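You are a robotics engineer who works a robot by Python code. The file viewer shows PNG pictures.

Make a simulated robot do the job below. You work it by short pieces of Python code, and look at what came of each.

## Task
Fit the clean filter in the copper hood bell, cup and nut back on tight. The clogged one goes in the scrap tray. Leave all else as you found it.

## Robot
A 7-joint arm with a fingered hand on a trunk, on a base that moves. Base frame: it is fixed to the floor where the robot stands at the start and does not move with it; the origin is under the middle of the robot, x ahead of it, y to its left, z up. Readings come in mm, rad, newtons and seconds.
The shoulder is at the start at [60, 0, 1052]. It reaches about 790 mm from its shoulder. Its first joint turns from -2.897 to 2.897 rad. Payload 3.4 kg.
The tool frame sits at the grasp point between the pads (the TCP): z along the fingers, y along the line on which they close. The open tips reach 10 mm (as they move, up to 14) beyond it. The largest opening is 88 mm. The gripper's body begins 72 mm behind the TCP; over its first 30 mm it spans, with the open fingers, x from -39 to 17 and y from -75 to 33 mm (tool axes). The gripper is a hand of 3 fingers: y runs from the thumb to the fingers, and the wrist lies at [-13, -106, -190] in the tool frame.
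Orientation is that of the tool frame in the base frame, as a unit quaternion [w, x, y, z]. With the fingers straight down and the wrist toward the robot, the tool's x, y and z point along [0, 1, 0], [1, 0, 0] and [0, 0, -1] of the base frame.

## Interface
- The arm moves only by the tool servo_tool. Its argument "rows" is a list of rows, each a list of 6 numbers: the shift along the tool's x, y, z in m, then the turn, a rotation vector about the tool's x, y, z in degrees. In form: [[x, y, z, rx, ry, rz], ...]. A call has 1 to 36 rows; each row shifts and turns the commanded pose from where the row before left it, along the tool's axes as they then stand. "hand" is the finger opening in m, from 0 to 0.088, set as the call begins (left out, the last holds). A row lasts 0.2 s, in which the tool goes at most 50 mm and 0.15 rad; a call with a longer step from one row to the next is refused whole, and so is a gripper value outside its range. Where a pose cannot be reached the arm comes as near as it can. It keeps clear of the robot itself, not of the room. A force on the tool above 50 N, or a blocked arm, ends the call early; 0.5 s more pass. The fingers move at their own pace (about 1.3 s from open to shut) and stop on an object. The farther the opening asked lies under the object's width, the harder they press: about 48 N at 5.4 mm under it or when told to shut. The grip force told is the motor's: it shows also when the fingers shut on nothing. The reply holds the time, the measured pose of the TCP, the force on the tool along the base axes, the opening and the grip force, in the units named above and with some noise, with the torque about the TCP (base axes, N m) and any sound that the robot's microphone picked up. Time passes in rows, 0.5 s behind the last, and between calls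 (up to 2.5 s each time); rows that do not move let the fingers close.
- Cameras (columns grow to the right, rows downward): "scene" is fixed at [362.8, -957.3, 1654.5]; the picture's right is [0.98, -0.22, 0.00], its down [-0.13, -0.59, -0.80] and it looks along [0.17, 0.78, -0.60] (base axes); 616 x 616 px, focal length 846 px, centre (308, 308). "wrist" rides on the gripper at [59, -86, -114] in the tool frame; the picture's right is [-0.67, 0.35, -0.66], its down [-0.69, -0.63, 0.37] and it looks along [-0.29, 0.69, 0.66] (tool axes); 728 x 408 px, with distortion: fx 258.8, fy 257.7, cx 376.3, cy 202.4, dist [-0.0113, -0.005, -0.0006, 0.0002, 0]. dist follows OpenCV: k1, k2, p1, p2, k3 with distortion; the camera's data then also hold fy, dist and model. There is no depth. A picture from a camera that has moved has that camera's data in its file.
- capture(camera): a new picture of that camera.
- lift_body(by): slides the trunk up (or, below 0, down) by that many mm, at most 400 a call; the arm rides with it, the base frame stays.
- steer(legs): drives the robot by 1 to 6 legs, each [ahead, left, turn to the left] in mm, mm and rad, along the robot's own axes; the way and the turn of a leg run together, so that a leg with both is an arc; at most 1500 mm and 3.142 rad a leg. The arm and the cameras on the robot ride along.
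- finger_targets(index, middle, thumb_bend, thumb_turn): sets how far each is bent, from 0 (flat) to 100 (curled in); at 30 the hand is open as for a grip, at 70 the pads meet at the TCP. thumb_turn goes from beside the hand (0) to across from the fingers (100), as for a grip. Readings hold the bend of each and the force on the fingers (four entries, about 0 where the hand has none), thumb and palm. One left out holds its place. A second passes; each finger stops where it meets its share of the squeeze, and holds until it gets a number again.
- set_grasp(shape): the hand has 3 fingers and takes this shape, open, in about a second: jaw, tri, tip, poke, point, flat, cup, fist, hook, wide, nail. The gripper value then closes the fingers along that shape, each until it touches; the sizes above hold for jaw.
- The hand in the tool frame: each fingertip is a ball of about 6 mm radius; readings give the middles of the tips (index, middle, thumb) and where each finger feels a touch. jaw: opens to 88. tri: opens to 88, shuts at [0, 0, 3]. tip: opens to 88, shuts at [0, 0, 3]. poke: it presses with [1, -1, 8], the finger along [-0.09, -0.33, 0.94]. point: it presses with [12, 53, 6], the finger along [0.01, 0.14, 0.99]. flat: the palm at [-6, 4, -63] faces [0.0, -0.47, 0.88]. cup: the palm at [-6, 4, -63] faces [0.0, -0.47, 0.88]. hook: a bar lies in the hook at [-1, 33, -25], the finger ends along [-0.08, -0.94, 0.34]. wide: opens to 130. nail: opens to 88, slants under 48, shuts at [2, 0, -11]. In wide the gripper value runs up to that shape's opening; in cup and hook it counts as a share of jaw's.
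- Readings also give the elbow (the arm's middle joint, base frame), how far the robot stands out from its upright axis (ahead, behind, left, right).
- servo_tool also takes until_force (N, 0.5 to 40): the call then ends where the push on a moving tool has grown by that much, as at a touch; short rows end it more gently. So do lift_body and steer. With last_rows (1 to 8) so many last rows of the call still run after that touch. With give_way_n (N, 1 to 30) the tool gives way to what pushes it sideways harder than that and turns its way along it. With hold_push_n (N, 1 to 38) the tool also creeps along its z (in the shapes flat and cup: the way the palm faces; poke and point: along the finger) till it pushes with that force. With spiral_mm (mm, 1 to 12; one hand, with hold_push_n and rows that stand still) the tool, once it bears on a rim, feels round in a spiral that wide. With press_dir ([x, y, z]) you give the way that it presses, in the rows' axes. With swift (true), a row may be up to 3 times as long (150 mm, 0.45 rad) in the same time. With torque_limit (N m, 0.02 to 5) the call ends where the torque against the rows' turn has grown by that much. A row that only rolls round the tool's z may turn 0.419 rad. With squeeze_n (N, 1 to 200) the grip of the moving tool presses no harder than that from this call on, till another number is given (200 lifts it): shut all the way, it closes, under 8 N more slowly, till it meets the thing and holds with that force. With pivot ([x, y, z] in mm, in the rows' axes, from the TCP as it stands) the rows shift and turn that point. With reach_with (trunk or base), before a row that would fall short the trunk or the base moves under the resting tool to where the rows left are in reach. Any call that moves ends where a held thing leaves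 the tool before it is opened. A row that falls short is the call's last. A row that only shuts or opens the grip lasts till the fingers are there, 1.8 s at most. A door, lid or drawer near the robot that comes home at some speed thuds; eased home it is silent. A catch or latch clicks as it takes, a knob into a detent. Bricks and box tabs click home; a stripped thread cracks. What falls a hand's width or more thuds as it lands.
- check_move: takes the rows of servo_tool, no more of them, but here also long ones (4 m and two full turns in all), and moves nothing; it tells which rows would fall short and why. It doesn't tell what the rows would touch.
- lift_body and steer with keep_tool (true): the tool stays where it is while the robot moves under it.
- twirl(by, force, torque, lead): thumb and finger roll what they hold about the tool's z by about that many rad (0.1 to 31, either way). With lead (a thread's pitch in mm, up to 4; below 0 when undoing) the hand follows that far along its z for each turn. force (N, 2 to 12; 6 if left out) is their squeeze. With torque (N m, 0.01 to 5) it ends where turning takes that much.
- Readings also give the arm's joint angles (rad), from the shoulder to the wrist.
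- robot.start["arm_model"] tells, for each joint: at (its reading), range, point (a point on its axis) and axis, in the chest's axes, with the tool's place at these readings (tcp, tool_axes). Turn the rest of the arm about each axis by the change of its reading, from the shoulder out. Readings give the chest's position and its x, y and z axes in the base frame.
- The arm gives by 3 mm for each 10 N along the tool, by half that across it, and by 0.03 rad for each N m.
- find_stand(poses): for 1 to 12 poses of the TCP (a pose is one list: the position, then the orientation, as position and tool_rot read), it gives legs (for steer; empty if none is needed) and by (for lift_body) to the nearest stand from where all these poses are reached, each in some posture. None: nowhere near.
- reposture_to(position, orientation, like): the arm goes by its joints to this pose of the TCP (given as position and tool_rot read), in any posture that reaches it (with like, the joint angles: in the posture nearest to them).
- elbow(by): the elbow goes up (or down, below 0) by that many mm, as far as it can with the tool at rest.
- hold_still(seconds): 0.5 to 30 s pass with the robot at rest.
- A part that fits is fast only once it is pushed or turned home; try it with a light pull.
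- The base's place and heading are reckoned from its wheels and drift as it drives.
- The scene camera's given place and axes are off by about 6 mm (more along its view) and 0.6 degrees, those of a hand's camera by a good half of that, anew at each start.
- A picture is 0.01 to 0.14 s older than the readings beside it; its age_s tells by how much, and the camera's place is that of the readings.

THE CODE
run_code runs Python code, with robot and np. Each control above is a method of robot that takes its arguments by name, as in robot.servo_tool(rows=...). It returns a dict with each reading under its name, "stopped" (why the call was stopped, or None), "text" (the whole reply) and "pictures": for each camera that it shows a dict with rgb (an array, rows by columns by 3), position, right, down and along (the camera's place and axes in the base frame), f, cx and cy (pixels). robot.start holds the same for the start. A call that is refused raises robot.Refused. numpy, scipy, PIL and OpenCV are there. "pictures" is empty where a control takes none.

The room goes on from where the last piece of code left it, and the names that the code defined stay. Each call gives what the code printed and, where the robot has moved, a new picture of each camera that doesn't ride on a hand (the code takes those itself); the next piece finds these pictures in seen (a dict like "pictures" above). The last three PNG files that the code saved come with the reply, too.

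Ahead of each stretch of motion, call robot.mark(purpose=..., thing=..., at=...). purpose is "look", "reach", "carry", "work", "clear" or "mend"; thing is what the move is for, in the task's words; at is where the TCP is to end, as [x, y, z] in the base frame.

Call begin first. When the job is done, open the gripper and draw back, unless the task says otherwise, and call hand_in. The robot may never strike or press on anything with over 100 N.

Request:
begin()

```text
The code runs in /workdir/runs/start0.
t: 0.0
position: [284.8, -319.6, 970.1]
tool_rot: [0.0, 0.707, 0.707, -0.001]
wrist_force: [-0.1, -0.9, 0.0]
wrist_torque: [0.03, -0.01, 0.01]
gripper_width: 87.8
grasp_force: 0.0
shape: jaw
bend: [30.0, 30.0, 30.0, 97.0]
finger forces: [0.1, 0.1, 0.0, 0.0, 0.0, 0.0]
fingertips: [[5.3, 49.1, 2.4], [-10.2, 49.9, 3.5], [-0.2, -50.0, 0.4]]
joint angles: [1.23, 0.162, 0.005, 1.993, 0.796, 0.913, -1.705]
elbow: [87.0, -70.2, 1302.6]
trunk travel left (down, up): [-525.0, 65.0]
robot x, y, heading: [2.9, -1.3, 0.002]
stands out: [349.0, 245.0, 238.0, 377.0]
chest position: [-0.3, -0.7, 1051.0]
chest axes: [[1.0, 0.0, 0.0007], [0.0, 1.0, 0.0], [-0.0007, 0.0, 1.0]]
at 0 s; pictures: scene
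```

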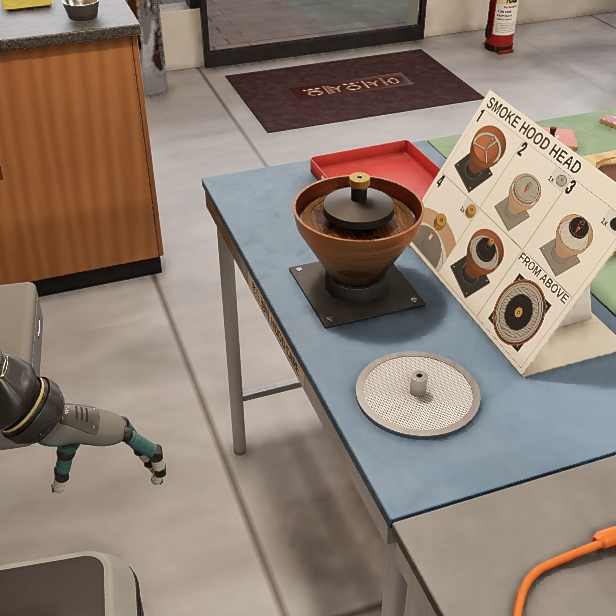

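```python
from PIL import Image
import cv2
print(robot.start.keys())
print(robot.start["arm_model"])
p=robot.start['pictures']['scene']
print({k:v for k,v in p.items() if k!='rgb'})
def crop(rgb,box,s,name):
    im=Image.fromarray(rgb).crop(box)
    im=im.resize((int(im.width*s),int(im.height*s)),Image.LANCZOS); im.save(name)
crop(p['rgb'],(400,80,616,390),4,'card.png')
crop(p['rgb'],(270,130,500,450),4,'bell.png')
r=robot.capture(camera='wrist')
print(r.keys())
w=r['pictures']['wrist']
print({k:v for k,v in w.items() if k!='rgb'})
Image.fromarray(w['rgb']).save('w.png')
```

```text
dict_keys(['stopped', 'text', 't', 'position', 'tool_rot', 'wrist_force', 'wrist_torque', 'gripper_width', 'grasp_force', 'shape', 'bend', 'finger forces', 'fingertips', 'joint angles', 'elbow', 'trunk travel left (down, up)', 'robot x, y, heading', 'stands out', 'chest position', 'chest axes', 'pictures', 'arm_model'])
{'at': [1.22976, 0.16214, 0.00541, 1.99369, 0.79604, 0.91263, -1.70501], 'range': [[-2.86234, 2.86234], [-1.46608, 2.05949], [-2.56563, 2.56563], [0.03491, 2.56563], [-2.86234, 2.86234], [-2.00713, 2.00713], [-3.00197, 3.00197]], 'point': [[60.6, 0.0, -153.2], [60.7, 0.0, 0.3], [65.0, -11.9, 77.4], [86.4, -71.4, 251.7], [121.0, -167.1, 225.4], [180.8, -332.7, 108.7], [222.9, -332.7, 52.8]], 'axis': [[-0.0007, 0.0, -1.0], [0.9424, 0.3345, -0.0006], [0.0547, -0.1521, 0.9868], [0.9406, 0.3396, 0.0002], [0.2832, -0.784, -0.5524], [0.7919, -0.1338, 0.5959], [0.6013, -0.0001, -0.799]], 'slides': [False, False, False, False, False, False, False], 'tcp': [286.6, -320.1, -81.2], 'tool_axes': [[0.0, 1.0, 0.0], [1.0, 0.0, -0.0007], [-0.0007, 0.0, -1.0]]}
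{'position': array([ 362.8, -957.3, 1654.5]), 'right': array([ 0.9765, -0.2155,  0.    ]), 'down': array([-0.1294, -0.5862, -0.7998]), 'along': array([ 0.1723,  0.781 , -0.6003]), 'f': 846.2, 'cx': 308.0, 'cy': 308.0, 'age_s': 0.089}
dict_keys(['stopped', 'text', 'taken', 'pictures'])
{'position': array([ 198.7, -260.9, 1083.9]), 'right': array([ 0.3463, -0.6693,  0.6574]), 'down': array([-0.6284, -0.6858, -0.3671]), 'along': array([ 0.6965, -0.286 , -0.6581]), 'f': 258.8, 'cx': 376.3, 'cy': 202.4, 'fy': 257.7, 'dist': array([-0.0113, -0.005 , -0.0006,  0.0002,  0.    ]), 'model': 'radial', 'age_s': 0.027}
at 0 s; pictures: card.png, bell.png, w.png
```

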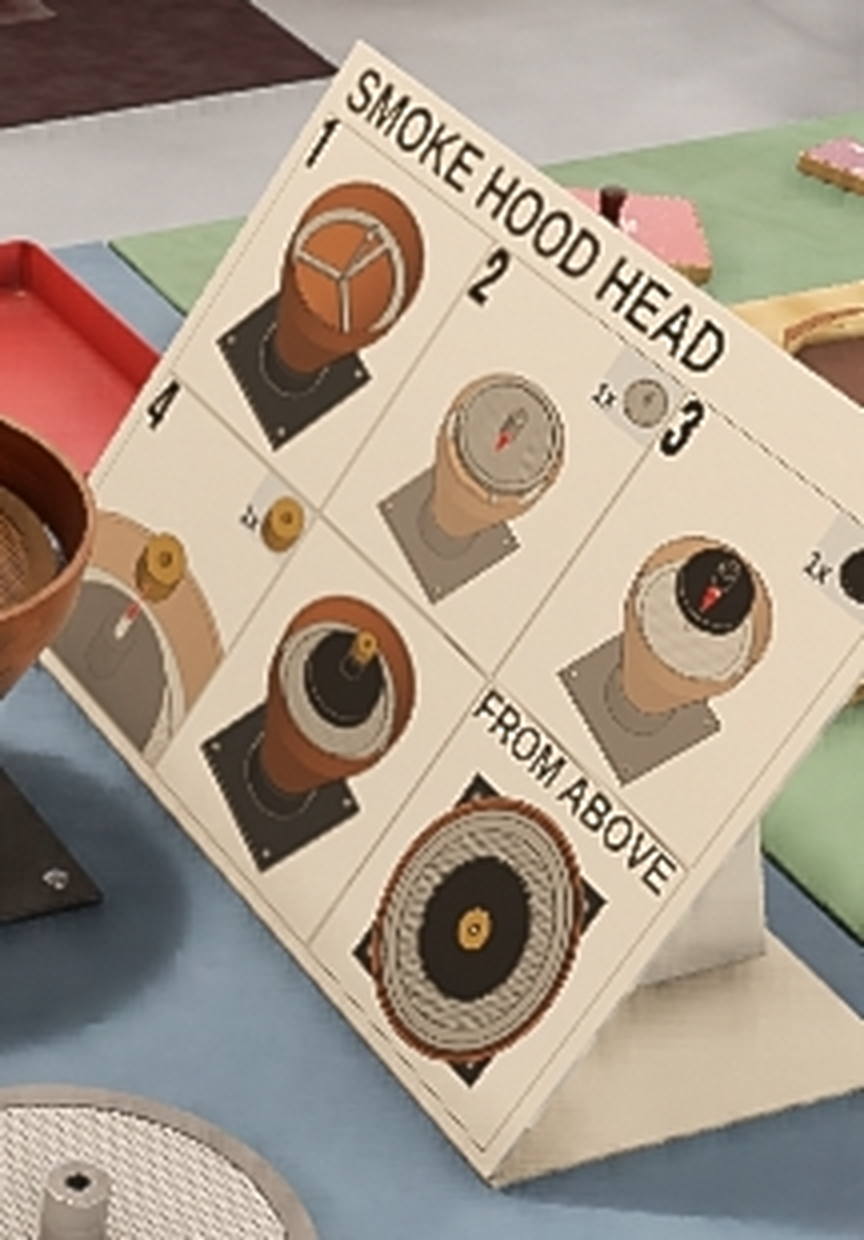

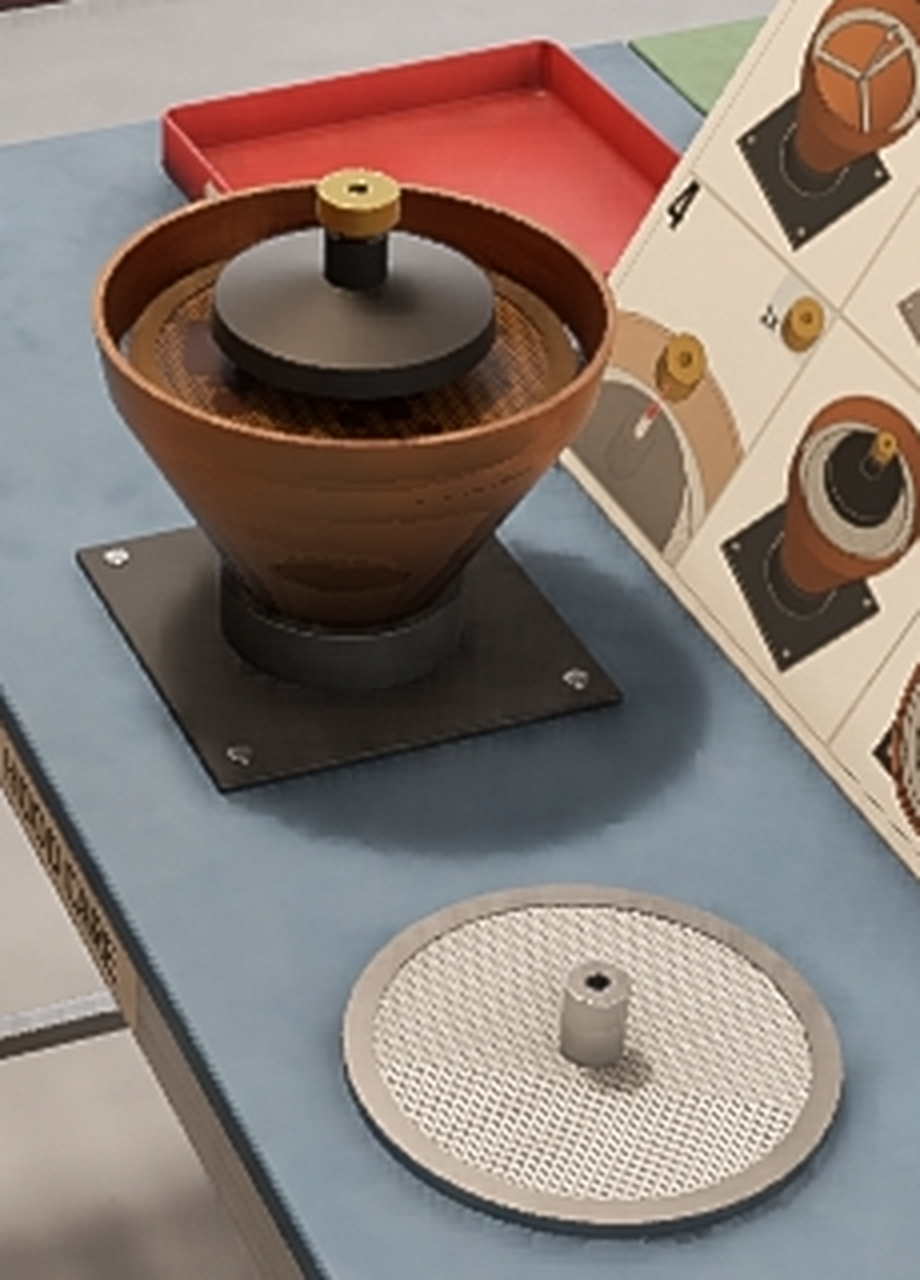

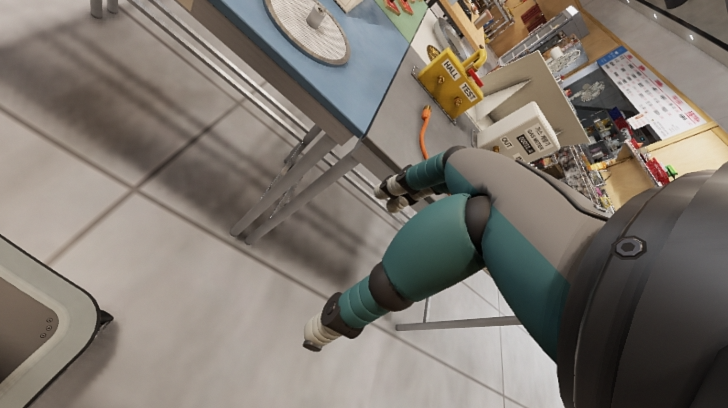

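```python
from scipy.spatial.transform import Rotation as Rot
from scipy.optimize import least_squares
def ray(c,u,v):
    if 'dist' in c:
        K=np.array([[c['f'],0,c['cx']],[0,c['fy'],c['cy']],[0,0,1]])
        x,y=cv2.undistortPoints(np.array([[[u,v]]],float),K,np.array(c['dist']))[0,0]
    else:
        x,y=(u-c['cx'])/c['f'],(v-c['cy'])/c['f']
    d=x*c['right']+y*c['down']+c['along']
    return np.array(c['position'],float),d/np.linalg.norm(d)
def proj(c,P):
    P=np.atleast_2d(np.array(P,float))-c['position']
    X=np.stack([P@c['right'],P@c['down'],P@c['along']],1)
    if 'dist' in c:
        K=np.array([[c['f'],0,c['cx']],[0,c['fy'],c['cy']],[0,0,1]])
        return cv2.projectPoints(X,np.zeros(3),np.zeros(3),K,np.array(c['dist']))[0][:,0]
    return X[:,:2]/X[:,2:]*c['f']+[c['cx'],c['cy']]
def onz(c,u,v,z):
    o,d=ray(c,u,v); return o+d*(z-o[2])/d[2]
def tri(obs):
    A=np.zeros((3,3));b=np.zeros(3);rs=[]
    for c,u,v in obs:
        o,d=ray(c,u,v);M=np.eye(3)-np.outer(d,d);A+=M;b+=M@o;rs.append((o,M))
    P=np.linalg.solve(A,b)
    return P,[np.linalg.norm(M@(P-o)) for o,M in rs]
S0=p;W0=w
crop(w['rgb'],(240,0,440,160),5,'w.png')
crop(p['rgb'],(340,330,500,540),5,'a.png')
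print(tri([(S0,419.3,375.5),(W0,320,9)]))
print(tri([(S0,391,521),(W0,363,137)]))
```

```text
(array([723.49999951, -80.06818825, 831.31469702]), [np.float64(1.5483509182062636), np.float64(1.5483509182062207)])
(array([ 615.81136751, -297.97295399,  788.14281451]), [np.float64(2.2428243734557203), np.float64(2.2428243734557394)])
at 0 s; pictures: w.png, a.png
```

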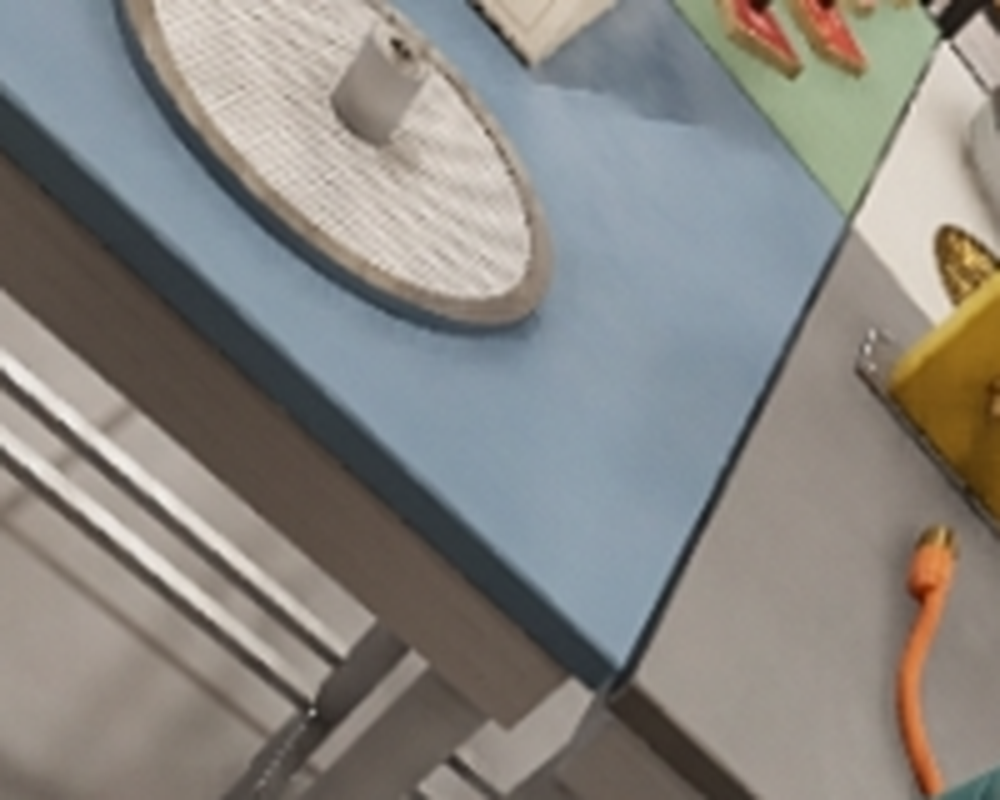

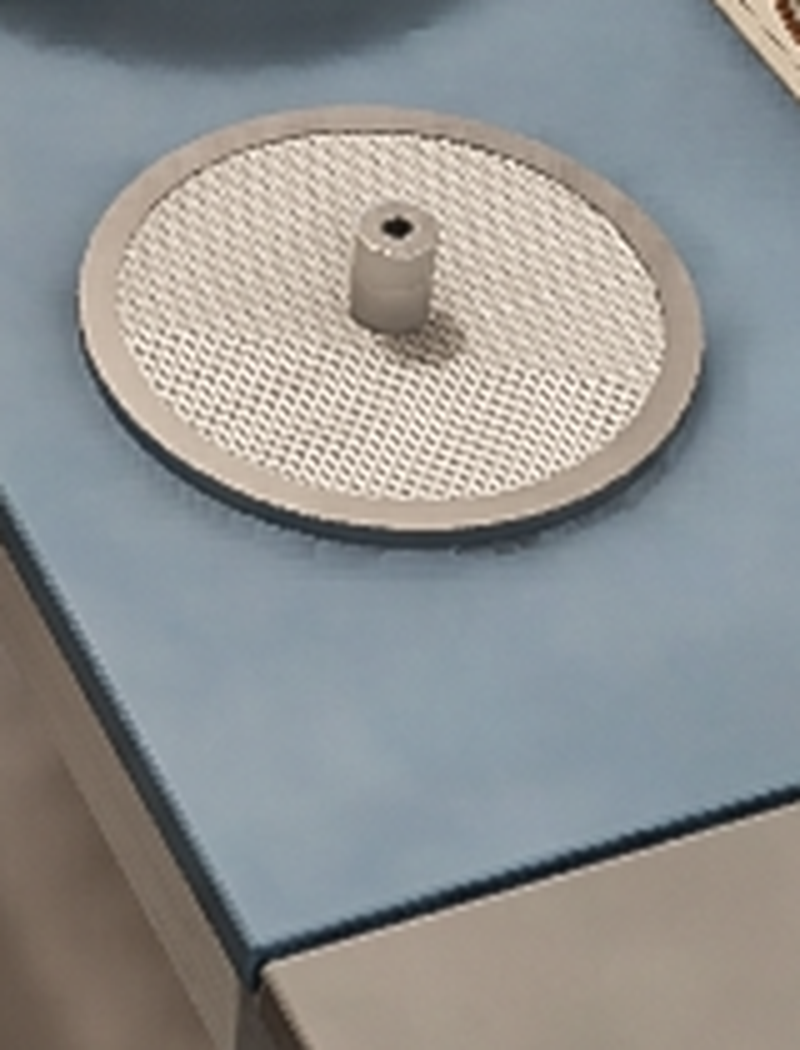

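```python
print(tri([(S0,391,520.5),(W0,364.5,134)]))
print('card corner',tri([(S0,523.5,376.5),(W0,346,13)]))
zt=797
def B(u,v): return (270+u/4,130+v/4)
for n,uv in dict(c1=(76,551),c2=(222,792),c3=(622,697),tr1=(163,165),tr2=(545,92)).items():
    print(n,onz(S0,*B(*uv),zt+3).round(1))
for n,uv in dict(tabfl=(202,179),tabfr=(391,521),card1=(523.5,376.5),card2=(411,243),green=(427,141)).items():
    print(n,onz(S0,*uv,zt).round(1))
c=(onz(S0,*B(76,551),zt+3)+onz(S0,*B(622,697),zt+3))/2
print(c)
for z in range(900,1020,10): print(z,onz(S0,*B(358,188),z).round(1), proj(S0,[c[0],c[1],z]).round(1))
print(onz(S0,356,393,zt+5),onz(S0,481,399,zt+5))
crop(p['rgb'],(285,160,435,260),7,'a.png')
```

```text
(array([ 616.67239236, -297.37963641,  792.19648906]), [np.float64(0.45665333883391396), np.float64(0.4566533388340347)])
card corner (array([895.62917979, -75.44989837, 793.45877098]), [np.float64(2.2445658656088705), np.float64(2.24456586560866)])
c1 [600.7 279.4 800. ]
c2 [624.2  95.2 800. ]
c3 [804.5 121.9 800. ]
tr1 [719.1 630.  800. ]
tr2 [945.4 668.4 800. ]
tabfl [487.7 651.2 797. ]
tabfr [ 614.7 -302.3  797. ]
card1 [892.1 -82.2 797. ]
card2 [841.9 315.4 797. ]
green [1012.4  721.8  797. ]
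[702.59205397 200.63053385 800.        ]
900 [761.5 402.3 900. ] [[357.2 236.7]]
910 [756.2 384.3 910. ] [[357.4 231.6]]
920 [750.9 366.3 920. ] [[357.6 226.4]]
930 [745.6 348.3 930. ] [[357.8 221.3]]
940 [740.3 330.2 940. ] [[358. 216.]]
950 [735.  312.2 950. ] [[358.2 210.7]]
960 [729.8 294.2 960. ] [[358.5 205.4]]
970 [724.5 276.2 970. ] [[358.7 200. ]]
980 [719.2 258.2 980. ] [[358.9 194.6]]
990 [713.9 240.1 990. ] [[359.1 189.1]]
1000 [ 708.6  222.1 1000. ] [[359.3 183.6]]
1010 [ 703.3  204.1 1010. ] [[359.6 178.1]]
[631.7028726  -68.15997309 802.        ] [ 807.51861781 -120.21187545  802.        ]
at 0 s; pictures: a.png
```

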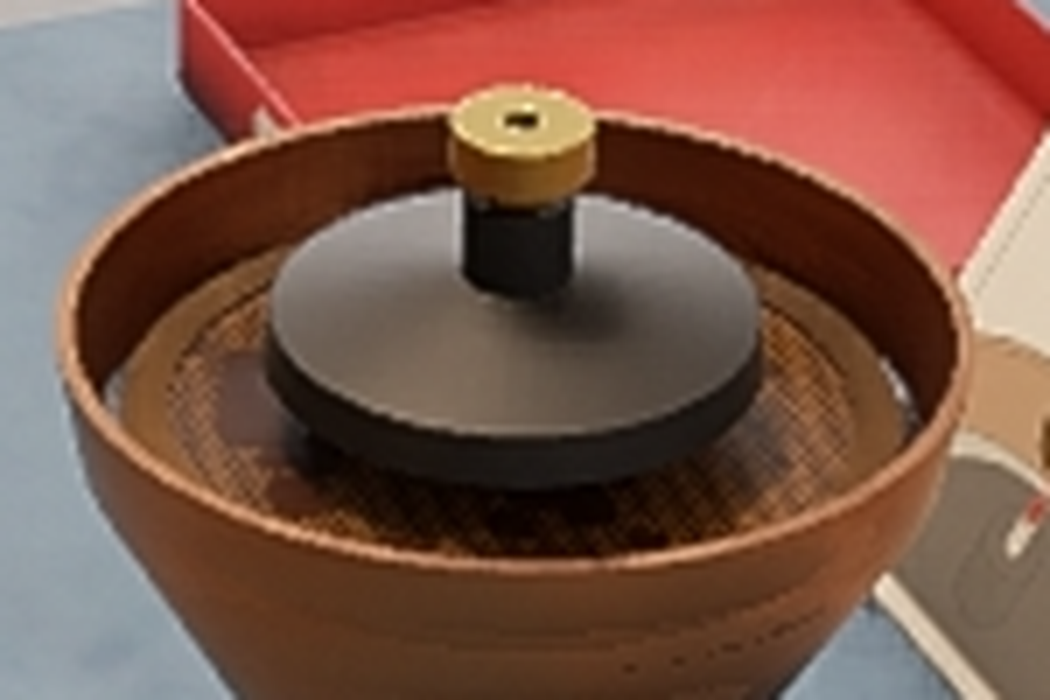

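```python
AM=robot.start['arm_model']
def fk(q):
    R=np.eye(3);t=np.zeros(3);pts=[]
    for i in range(7):
        a=np.array(AM['axis'][i]);a=a/np.linalg.norm(a);p0=np.array(AM['point'][i])
        pts.append(R@p0+t)
        Ri=Rot.from_rotvec(a*(q[i]-AM['at'][i])).as_matrix()
        t=R@(p0-Ri@p0)+t;R=R@Ri
    return R@np.array(AM['tcp'])+t,R@np.array(AM['tool_axes']).T,np.array(pts)
def Rdown(yaw):
    return Rot.from_euler('z',yaw,degrees=True).as_matrix()@np.array([[0,1,0],[1,0,0],[0,0,-1.]]).T
def quat(R):
    x,y,z,w_=Rot.from_matrix(R).as_quat();return [w_,x,y,z]
def Rq(q): return Rot.from_quat([q[1],q[2],q[3],q[0]]).as_matrix()
lo,hi=np.array(AM['range']).T
def ik(P,R,q0):
    def f(q):
        p_,R_,_=fk(q)
        return np.r_[(p_-P),300*Rot.from_matrix(R_@R.T).as_rotvec(),0.5*(q-q0)]
    s=least_squares(f,q0,bounds=(lo+.02,hi-.02));return s.x,np.linalg.norm(s.fun[:6])
T={'nut':([703,201,1005],0),'nutup':([703,201,1080],0),'hub':([703,201,945],0),'clean':([723,-80,820],-25),'cleanup':([723,-80,1080],-25),'tray':([848,535,825],25),'trayup':([820,480,1070],25),'park':([610,420,825],25)}
for base in [(240,240),(270,230),(220,260)]:
    print(base)
    q=np.array(AM['at'])
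    for n,(P,yaw) in T.items():
        Pc=np.array(P)-[base[0],base[1],1051]
        q,e=ik(Pc,Rdown(yaw),q)
        pts=fk(q)[2]
        print('  ',n,q.round(2),round(e,1),'wristdist',np.linalg.norm(pts[5]-pts[1]).round(),'elbow',(pts[3]+[base[0],base[1],1051]).round())
print(robot.find_stand(poses=[list(P)+quat(Rdown(y)) for P,y in T.values()])['text'])
```

```text
(240, 240)
   nut [ 0.99 -0.12  0.78  2.16  0.45  0.47 -0.52] 0.0 wristdist 333.0 elbow [ 317.  260. 1313.]
   nutup [ 1.   -0.23  0.73  1.99  0.44  0.73 -0.48] 0.0 wristdist 372.0 elbow [ 301.  281. 1311.]
   hub [ 0.92  0.04  0.76  2.25  0.32  0.24 -0.47] 0.0 wristdist 312.0 elbow [ 341.  226. 1310.]
   clean [ 0.97  0.76  0.3   1.69  0.19  0.11 -0.56] 0.0 wristdist 432.0 elbow [ 424.   78. 1217.]
   cleanup [ 0.93  0.34  0.26  1.4   0.11  0.79 -0.33] 0.0 wristdist 483.0 elbow [ 379.  150. 1285.]
   tray [-0.47  1.01  0.02  1.15 -0.13  0.33  0.15] 0.0 wristdist 517.0 elbow [ 513.  349. 1160.]
   trayup [-0.35  0.5   0.08  1.2  -0.03  0.8  -0.01] 0.0 wristdist 511.0 elbow [ 444.  296. 1264.]
   park [-0.53  0.28 -0.01  2.48  0.17 -0.27 -0.1 ] 0.0 wristdist 254.0 elbow [ 393.  293. 1292.]
(270, 230)
   nut [ 1.09 -0.32  0.83  2.27  0.74  0.55 -0.74] 0.0 wristdist 305.0 elbow [ 325.  296. 1306.]
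   nutup [ 1.12 -0.43  0.76  2.1   0.67  0.82 -0.64] 0.0 wristdist 347.0 elbow [ 314.  318. 1298.]
   hub [ 1.03 -0.12  0.85  2.37  0.74  0.28 -0.81] 0.0 wristdist 282.0 elbow [ 348.  252. 1312.]
   clean [ 1.05  0.69  0.34  1.83  0.56  0.05 -0.96] 0.0 wristdist 404.0 elbow [ 435.   70. 1232.]
   cleanup [ 0.95  0.22  0.22  1.55  0.2   0.76 -0.42] 0.0 wristdist 457.0 elbow [ 390.  161. 1298.]
   tray [-0.59  0.93 -0.1   1.31  0.01  0.26  0.11] 0.0 wristdist 495.0 elbow [ 523.  355. 1180.]
   trayup [-0.52  0.39 -0.1   1.35  0.04  0.76 -0.01] 0.0 wristdist 490.0 elbow [ 446.  293. 1279.]
   park [-0.83  0.25 -0.21  2.55  0.25 -0.29 -0.06] 3.4 wristdist 238.0 elbow [ 402.  297. 1295.]
(220, 260)
   nut [ 0.73  0.    0.5   2.06  0.3   0.46 -0.45] 0.0 wristdist 355.0 elbow [ 314.  252. 1312.]
   nutup [ 0.74 -0.09  0.49  1.89  0.28  0.71 -0.39] 0.0 wristdist 391.0 elbow [ 298.  267. 1313.]
   hub [ 0.72  0.13  0.52  2.15  0.29  0.26 -0.48] 0.0 wristdist 335.0 elbow [ 339.  231. 1306.]
   clean [ 0.92  0.84  0.25  1.53  0.21  0.18 -0.56] 0.0 wristdist 460.0 elbow [ 419.   94. 1201.]
   cleanup [ 0.86  0.46  0.18  1.22  0.12  0.84 -0.33] 0.0 wristdist 508.0 elbow [ 381.  153. 1269.]
   tray [-0.4   1.05  0.06  1.08 -0.1   0.37  0.05] 0.0 wristdist 526.0 elbow [ 504.  356. 1151.]
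   trayup [-0.28  0.55  0.11  1.12 -0.01  0.83 -0.07] 0.0 wristdist 521.0 elbow [ 439.  309. 1255.]
   park [-0.31  0.31  0.1   2.45  0.03 -0.26 -0.07] 0.0 wristdist 263.0 elbow [ 386.  297. 1289.]
legs: [[300.0, 150.0, 0.0]]
by: 0.0
at 0 s; pictures: scene
```

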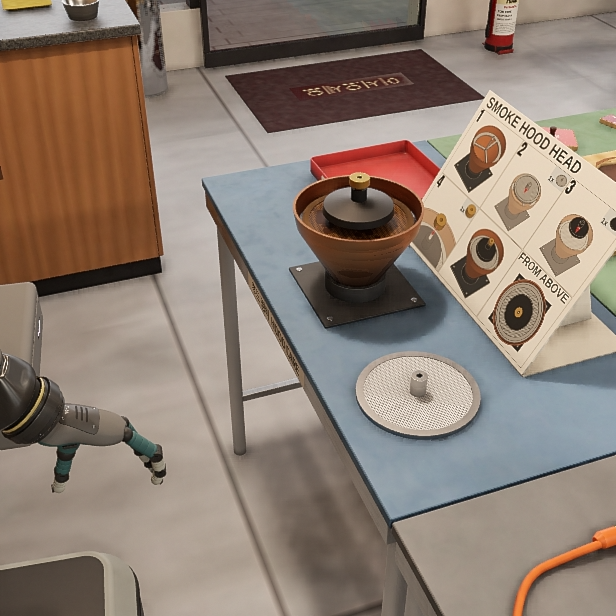

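```python
robot.mark(purpose='reach',thing='nut on the copper hood bell',at=[507,-74,970])
r=robot.steer(legs=[[222,246,0]])
print(r['text'])
def cap(name='w.png',s=1.5):
    w=robot.capture(camera='wrist')['pictures']['wrist']
    if name: 
        im=Image.fromarray(w['rgb']); im.resize((int(728*s),int(408*s)),Image.LANCZOS).save(name)
    return w
W1=cap(s=2)
```

```text
t: 2.3
position: [507.4, -68.8, 970.9]
tool_rot: [0.0, 0.706, 0.709, 0.001]
wrist_force: [0.6, -0.1, -0.1]
wrist_torque: [0.03, 0.0, -0.02]
gripper_width: 87.9
grasp_force: 0.1
shape: jaw
bend: [30.0, 30.0, 30.0, 97.0]
finger forces: [0.1, 0.0, 0.0, 0.0, 0.0, 0.0]
fingertips: [[5.3, 49.1, 2.4], [-10.2, 49.9, 3.5], [-0.2, -50.0, 0.4]]
joint angles: [1.23, 0.164, 0.005, 1.993, 0.798, 0.913, -1.705]
elbow: [308.1, 177.4, 1303.1]
trunk travel left (down, up): [-525.0, 65.0]
robot x, y, heading: [221.0, 250.8, 0.001]
stands out: [349.0, 269.0, 272.0, 378.0]
chest position: [220.9, 250.3, 1052.1]
chest axes: [[1.0, 0.0042, 0.0009], [-0.0042, 1.0, 0.0002], [-0.0009, -0.0002, 1.0]]
at 2 s; pictures: scene, w.png
```

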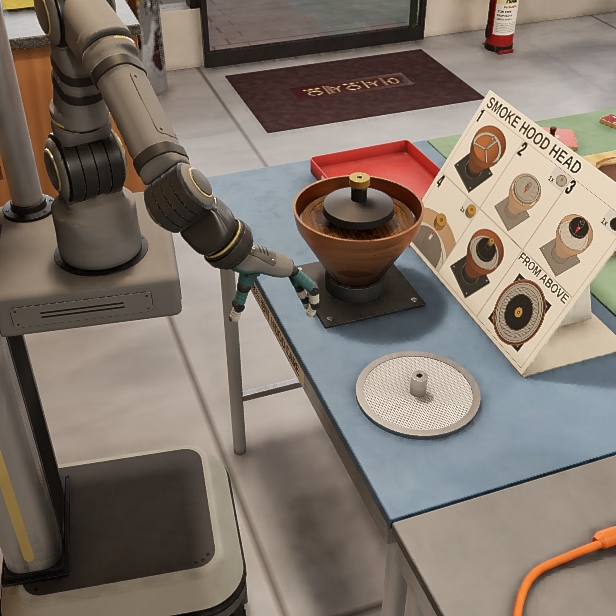

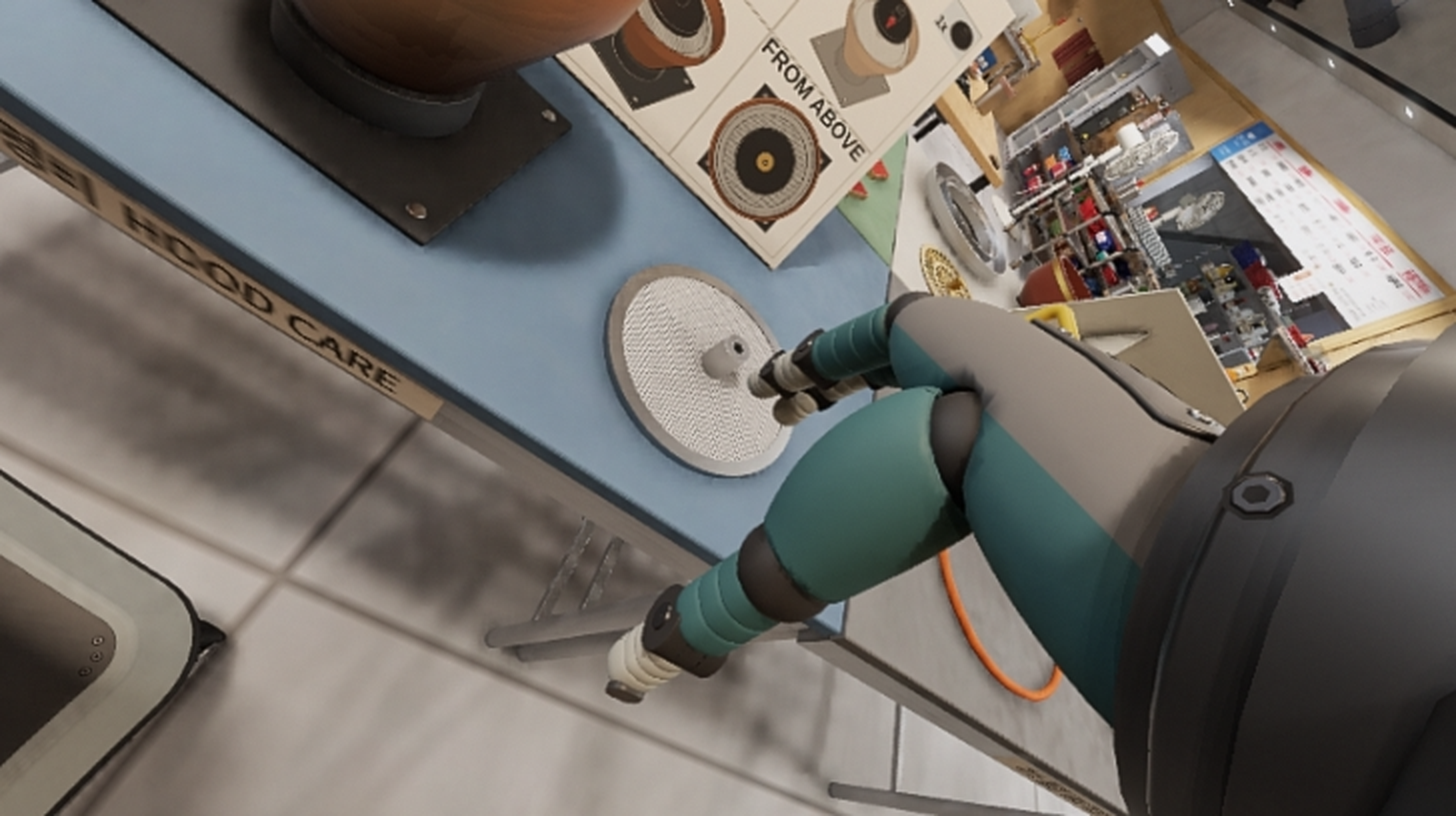

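```python
from scipy.spatial.transform import Slerp
from scipy.interpolate import CubicSpline, PchipInterpolator
last=r
def pose(r=None):
    r=r or last
    return np.array(r['position'],float),Rq(r['tool_rot'])
def mkrows(wps,R1=None,step=40,start=None,ease=True):
    P0,R0=start or pose()
    if R1 is None: R1=R0
    pts=np.array([P0]+[np.array(w,float) for w in wps])
    d=np.r_[0,np.cumsum(np.maximum(np.linalg.norm(np.diff(pts,axis=0),axis=1),1e-3))]
    f=PchipInterpolator(d,pts)
    ss=np.linspace(0,d[-1],400);pp=f(ss);L=np.r_[0,np.cumsum(np.linalg.norm(np.diff(pp,axis=0),axis=1))]
    ang=np.linalg.norm(Rot.from_matrix(R0.T@R1).as_rotvec())
    n=int(max(np.ceil(L[-1]/step),np.ceil(ang/0.12),1))
    if ease and n>=2:
        wts=np.r_[0.5,np.ones(n-1),0.5]
    else: wts=np.ones(n)
    fr=np.cumsum(wts)/wts.sum()
    sl=Slerp([0,1],Rot.from_matrix([R0,R1]))
    rows=[];Pp,Rp=P0,R0
    for a in fr:
        a=min(a,1.0)
        P=f(np.interp(a*L[-1],L,ss));R=sl(a).as_matrix()
        rows.append(list(Rp.T@(P-Pp)/1000)+list(Rot.from_matrix(Rp.T@R).as_rotvec(degrees=True)))
        Pp,Rp=P,R
    return [[float(x) for x in row] for row in rows]
def show(r):
    P,R=pose(r)
    print('t',r['t'],'stop',r['stopped'],'P',P,'tilt',R[:,2].round(3),'yaw',round(np.degrees(np.arctan2(R[1,1],R[0,1])),1),'F',r['wrist_force'],'T',r['wrist_torque'],'w',r['gripper_width'],'g',r['grasp_force'],'ff',r['finger forces'])
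    print('   q',r['joint angles'],'tips',r['fingertips'])
    known=('t:','position','tool_rot','wrist_force','wrist_torque','gripper_width','grasp_force','shape','bend','finger forces','fingertips','joint angles','elbow','trunk','robot x','stands','chest')
    for l in r['text'].split('\n'):
        if not l.startswith(known): print('   >',l)
def go(wps,R1=None,step=40,extra=[],ease=True,**kw):
    global last
    rows=mkrows(wps,R1,step,ease=ease)+extra
    last=robot.servo_tool(rows=rows,**kw);show(last);return last
print(tri([(S0,419.3,375.5),(W1,738/2,347/2)]))
print(tri([(S0,*B(222,792)),(W1,424/2,246/2)]),tri([(S0,*B(622,697)),(W1,571/2,128/2)]))
tgt=[650,170,1075]
print(robot.check_move(rows=mkrows([tgt],Rdown(0)))['text'])
robot.mark(purpose='reach',thing='nut',at=tgt)
go([[570,40,1040],tgt],Rdown(0),hand=0.06)
W2=cap(s=2)
```

```text
(array([720.83750938, -84.70123861, 831.64211071]), [np.float64(1.9136552282333836), np.float64(1.91365522823322)])
(array([622.17883405,  96.09362931, 796.18607421]), [np.float64(3.5343919551014094), np.float64(3.5343919551014578)]) (array([805.37788165, 126.16696342, 792.83659148]), [np.float64(3.340640649526004), np.float64(3.3406406495260357)])
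every row is in reach
fingertips at the last pose, as now bent (base frame): [[702.0, 174.0, 1072.0], [703.0, 160.0, 1071.0], [603.0, 169.0, 1073.0]]
t 5.3 stop None P [ 651.4  169.2 1072.7] tilt [ 0.001  0.001 -1.   ] yaw 0.2 F [0.5, 1.4, -0.1] T [-0.02, -0.01, 0.01] w 61.6 g 0.0 ff [0.1, 0.0, 0.0, 0.0, 0.0, 0.1]
   q [0.967, -0.281, 0.532, 2.079, 0.567, 0.768, -0.716] tips [[5.3, 35.4, 3.3], [-9.6, 36.3, 3.5], [0.1, -35.9, 3.0]]
   > joints allow a turn about the tool's z of: [2.618, -2.269]
at 5 s; pictures: scene, w.png
```

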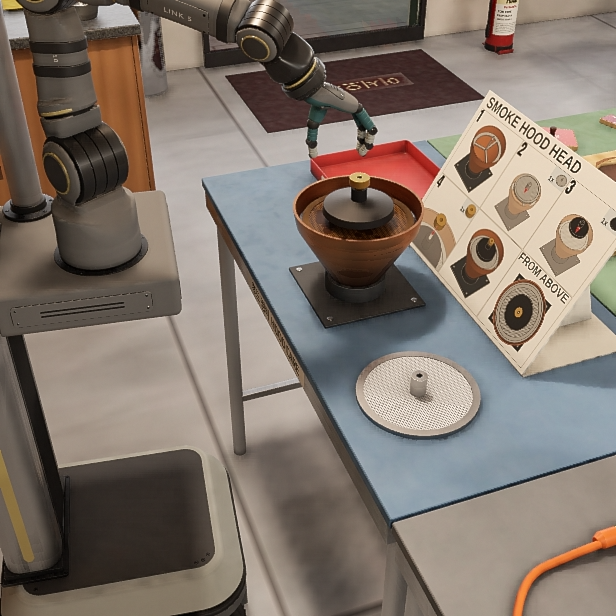

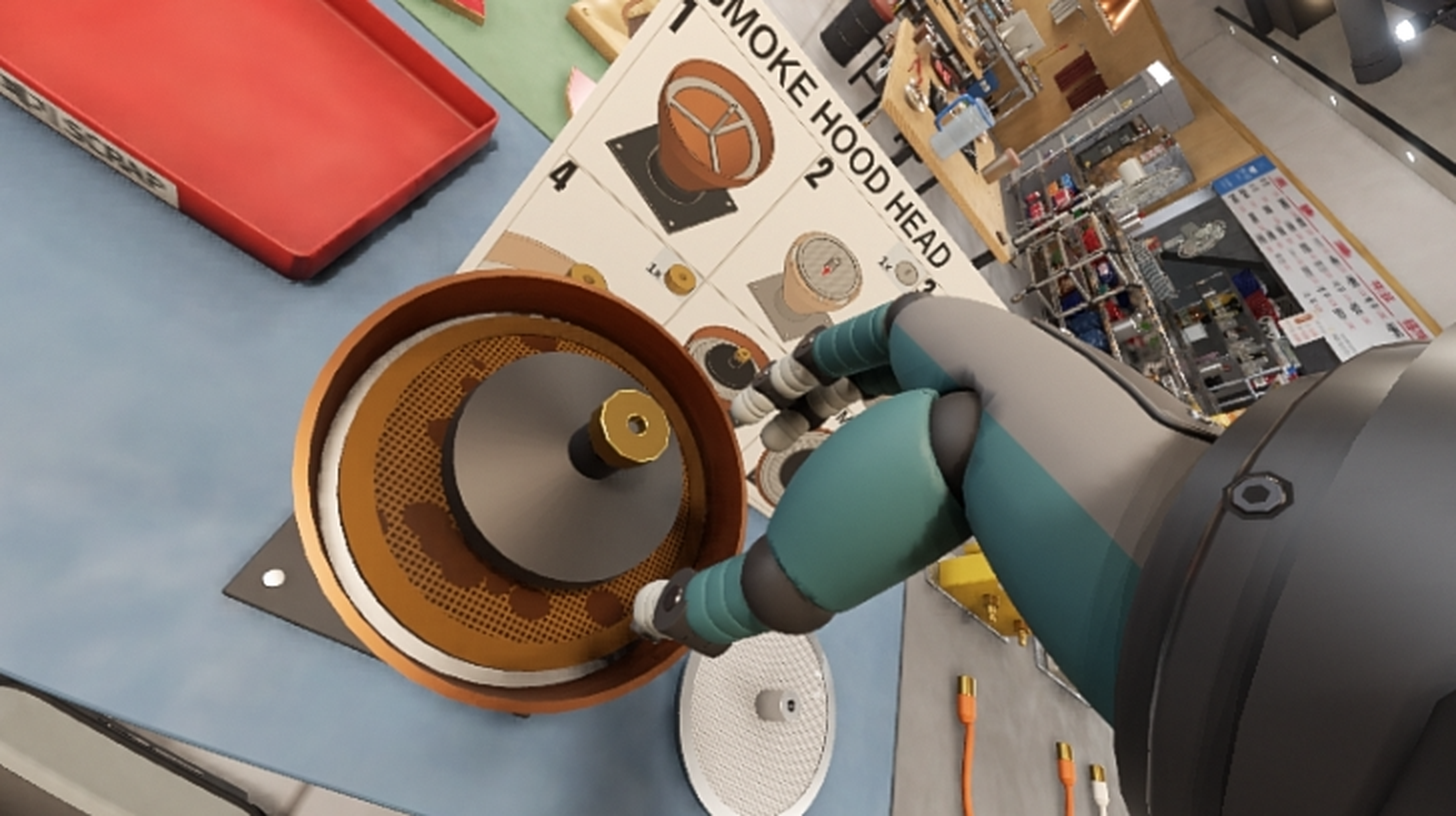

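```python
S2=seen['scene']
crop(W2['rgb'],(270,170,400,330),7,'a.png')
crop(S2['rgb'],(295,110,395,210),9,'b.png')
print(tri([(S0,285+520/7,160+120/7),(W2,637/2,424/2)]))
print('hub',tri([(W1,738/2,347/2),(W2,791/2,705/2)]),tri([(S0,419.3,375.5),(W2,791/2,705/2)]))
print('plate',tri([(S0,*B(76,551)),(W2,222/2,592/2)]))
for uv in [(298,262),(497,117)]: print('tray rim',onz(W2,uv[0]/2,uv[1]/2,822))
print('tray bottom',onz(W2,300/2,283/2,794))
print(onz(S0,310.5,157,822),onz(S0,406,140,822))
P,R=pose()
for t in last['fingertips']: print(proj(S2,P+R@t),proj(W2,P+R@t))
```

```text
(array([ 696.67937388,  195.1458512 , 1011.86092235]), [np.float64(4.66850184559086), np.float64(4.668501845590799)])
hub (array([716.61231122, -84.81967886, 833.25777414]), [np.float64(0.35674467906310803), np.float64(0.35674467906299495)]) (array([719.24436089, -85.74057637, 833.62799857]), [np.float64(2.318227355204576), np.float64(2.3182273552049386)])
plate (array([593.95108047, 269.6232349 , 807.02854862]), [np.float64(4.7827815537510405), np.float64(4.7827815537510805)])
tray rim [743.29363909 390.16813093 822.        ]
tray rim [972.64109731 432.89059646 822.        ]
tray bottom [746.71196496 390.03735429 794.        ]
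[723.53384038 652.77004582 822.        ] [949.36310811 687.71210977 822.        ]
[[355.47342359 152.29949864]] [[380.26882761 207.62814753]]
[[358.63858919 156.72786603]] [[394.56544895 221.24023333]]
[[310.66611679 158.42430741]] [[339.39913528 305.85454115]]
at 5 s; pictures: a.png, b.png
```

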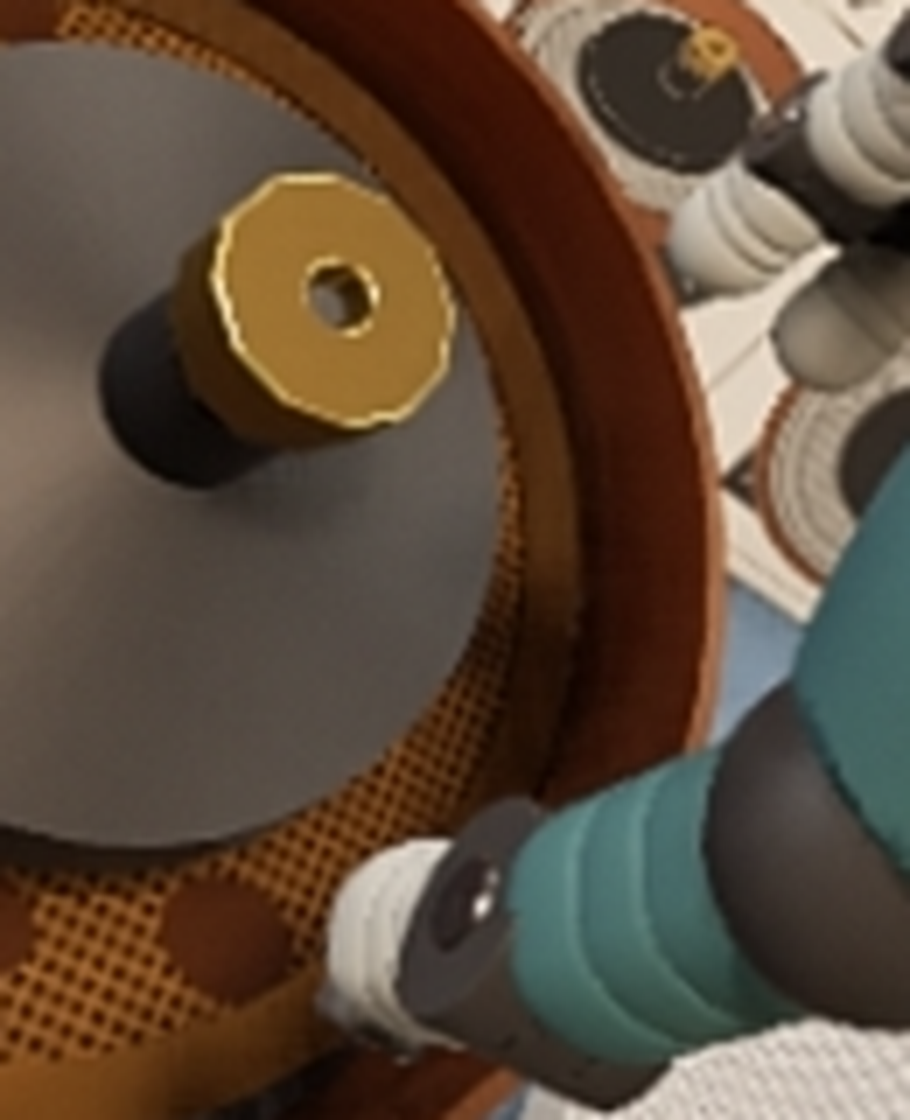

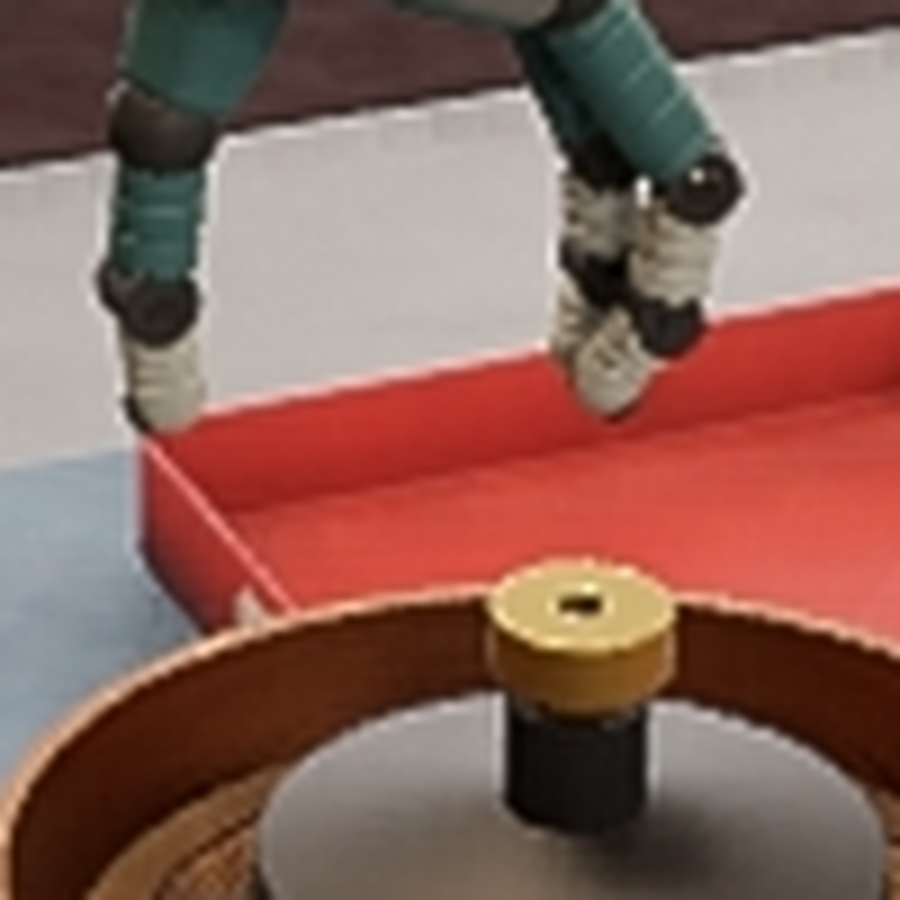

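```python
from PIL import ImageDraw
def tiles(items,name,half=16,s=9,cols=5):
    n=len(items);rows=(n+cols-1)//cols;W=2*half*s
    out=Image.new('RGB',(cols*(W+4),rows*(W+4)),'white')
    for i,(lab,c,u,v) in enumerate(items):
        im=Image.fromarray(c['rgb']).transform((W,W),Image.EXTENT,(u-half,v-half,u+half,v+half),Image.BICUBIC)
        d=ImageDraw.Draw(im);m=W/2
        for a,b in [((m-25,m),(m-6,m)),((m+6,m),(m+25,m)),((m,m-25),(m,m-6)),((m,m+6),(m,m+25))]: d.line([a,b],fill=(0,255,255))
        d.text((3,3),f'{lab} {u:.1f},{v:.1f}',fill=(255,0,255))
        out.paste(im,((i%cols)*(W+4),(i//cols)*(W+4)))
    out.save(name)
obs=[('nut',S0,359.3,177.1),('nut',W2,318.7,212.3),('hub',S0,419.3,375.5),('hub',W1,369,173.5),('hub',W2,395.5,352.5),
('sc1',S0,299,269),('sc1',W2,136.8,288.8),('sc2',S0,329.7,318.6),('sc2',W1,207.8,105.3),('sc3',S0,413.8,299.8),('sc3',W1,274.5,58),
('c1',S0,289,267.7),('c1',W2,111,296),('c2',S0,325.5,328),('c2',W1,212,123),('c3',S0,425.5,304.2),('c3',W1,285.5,64),
('card',S0,523.5,376.5),('card',W1,386.5,134.5),('cn',S0,518.3,312.4),('cn',W1,382.8,80.7),('n1x',S0,470.8,210.8),('n1x',W2,340,139.5),('f1x',S0,561.3,180.8),('f1x',W2,453,136)]
tiles(obs,'a.png',half=14,s=9)
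```

```text
at 5 s; pictures: a.png
```

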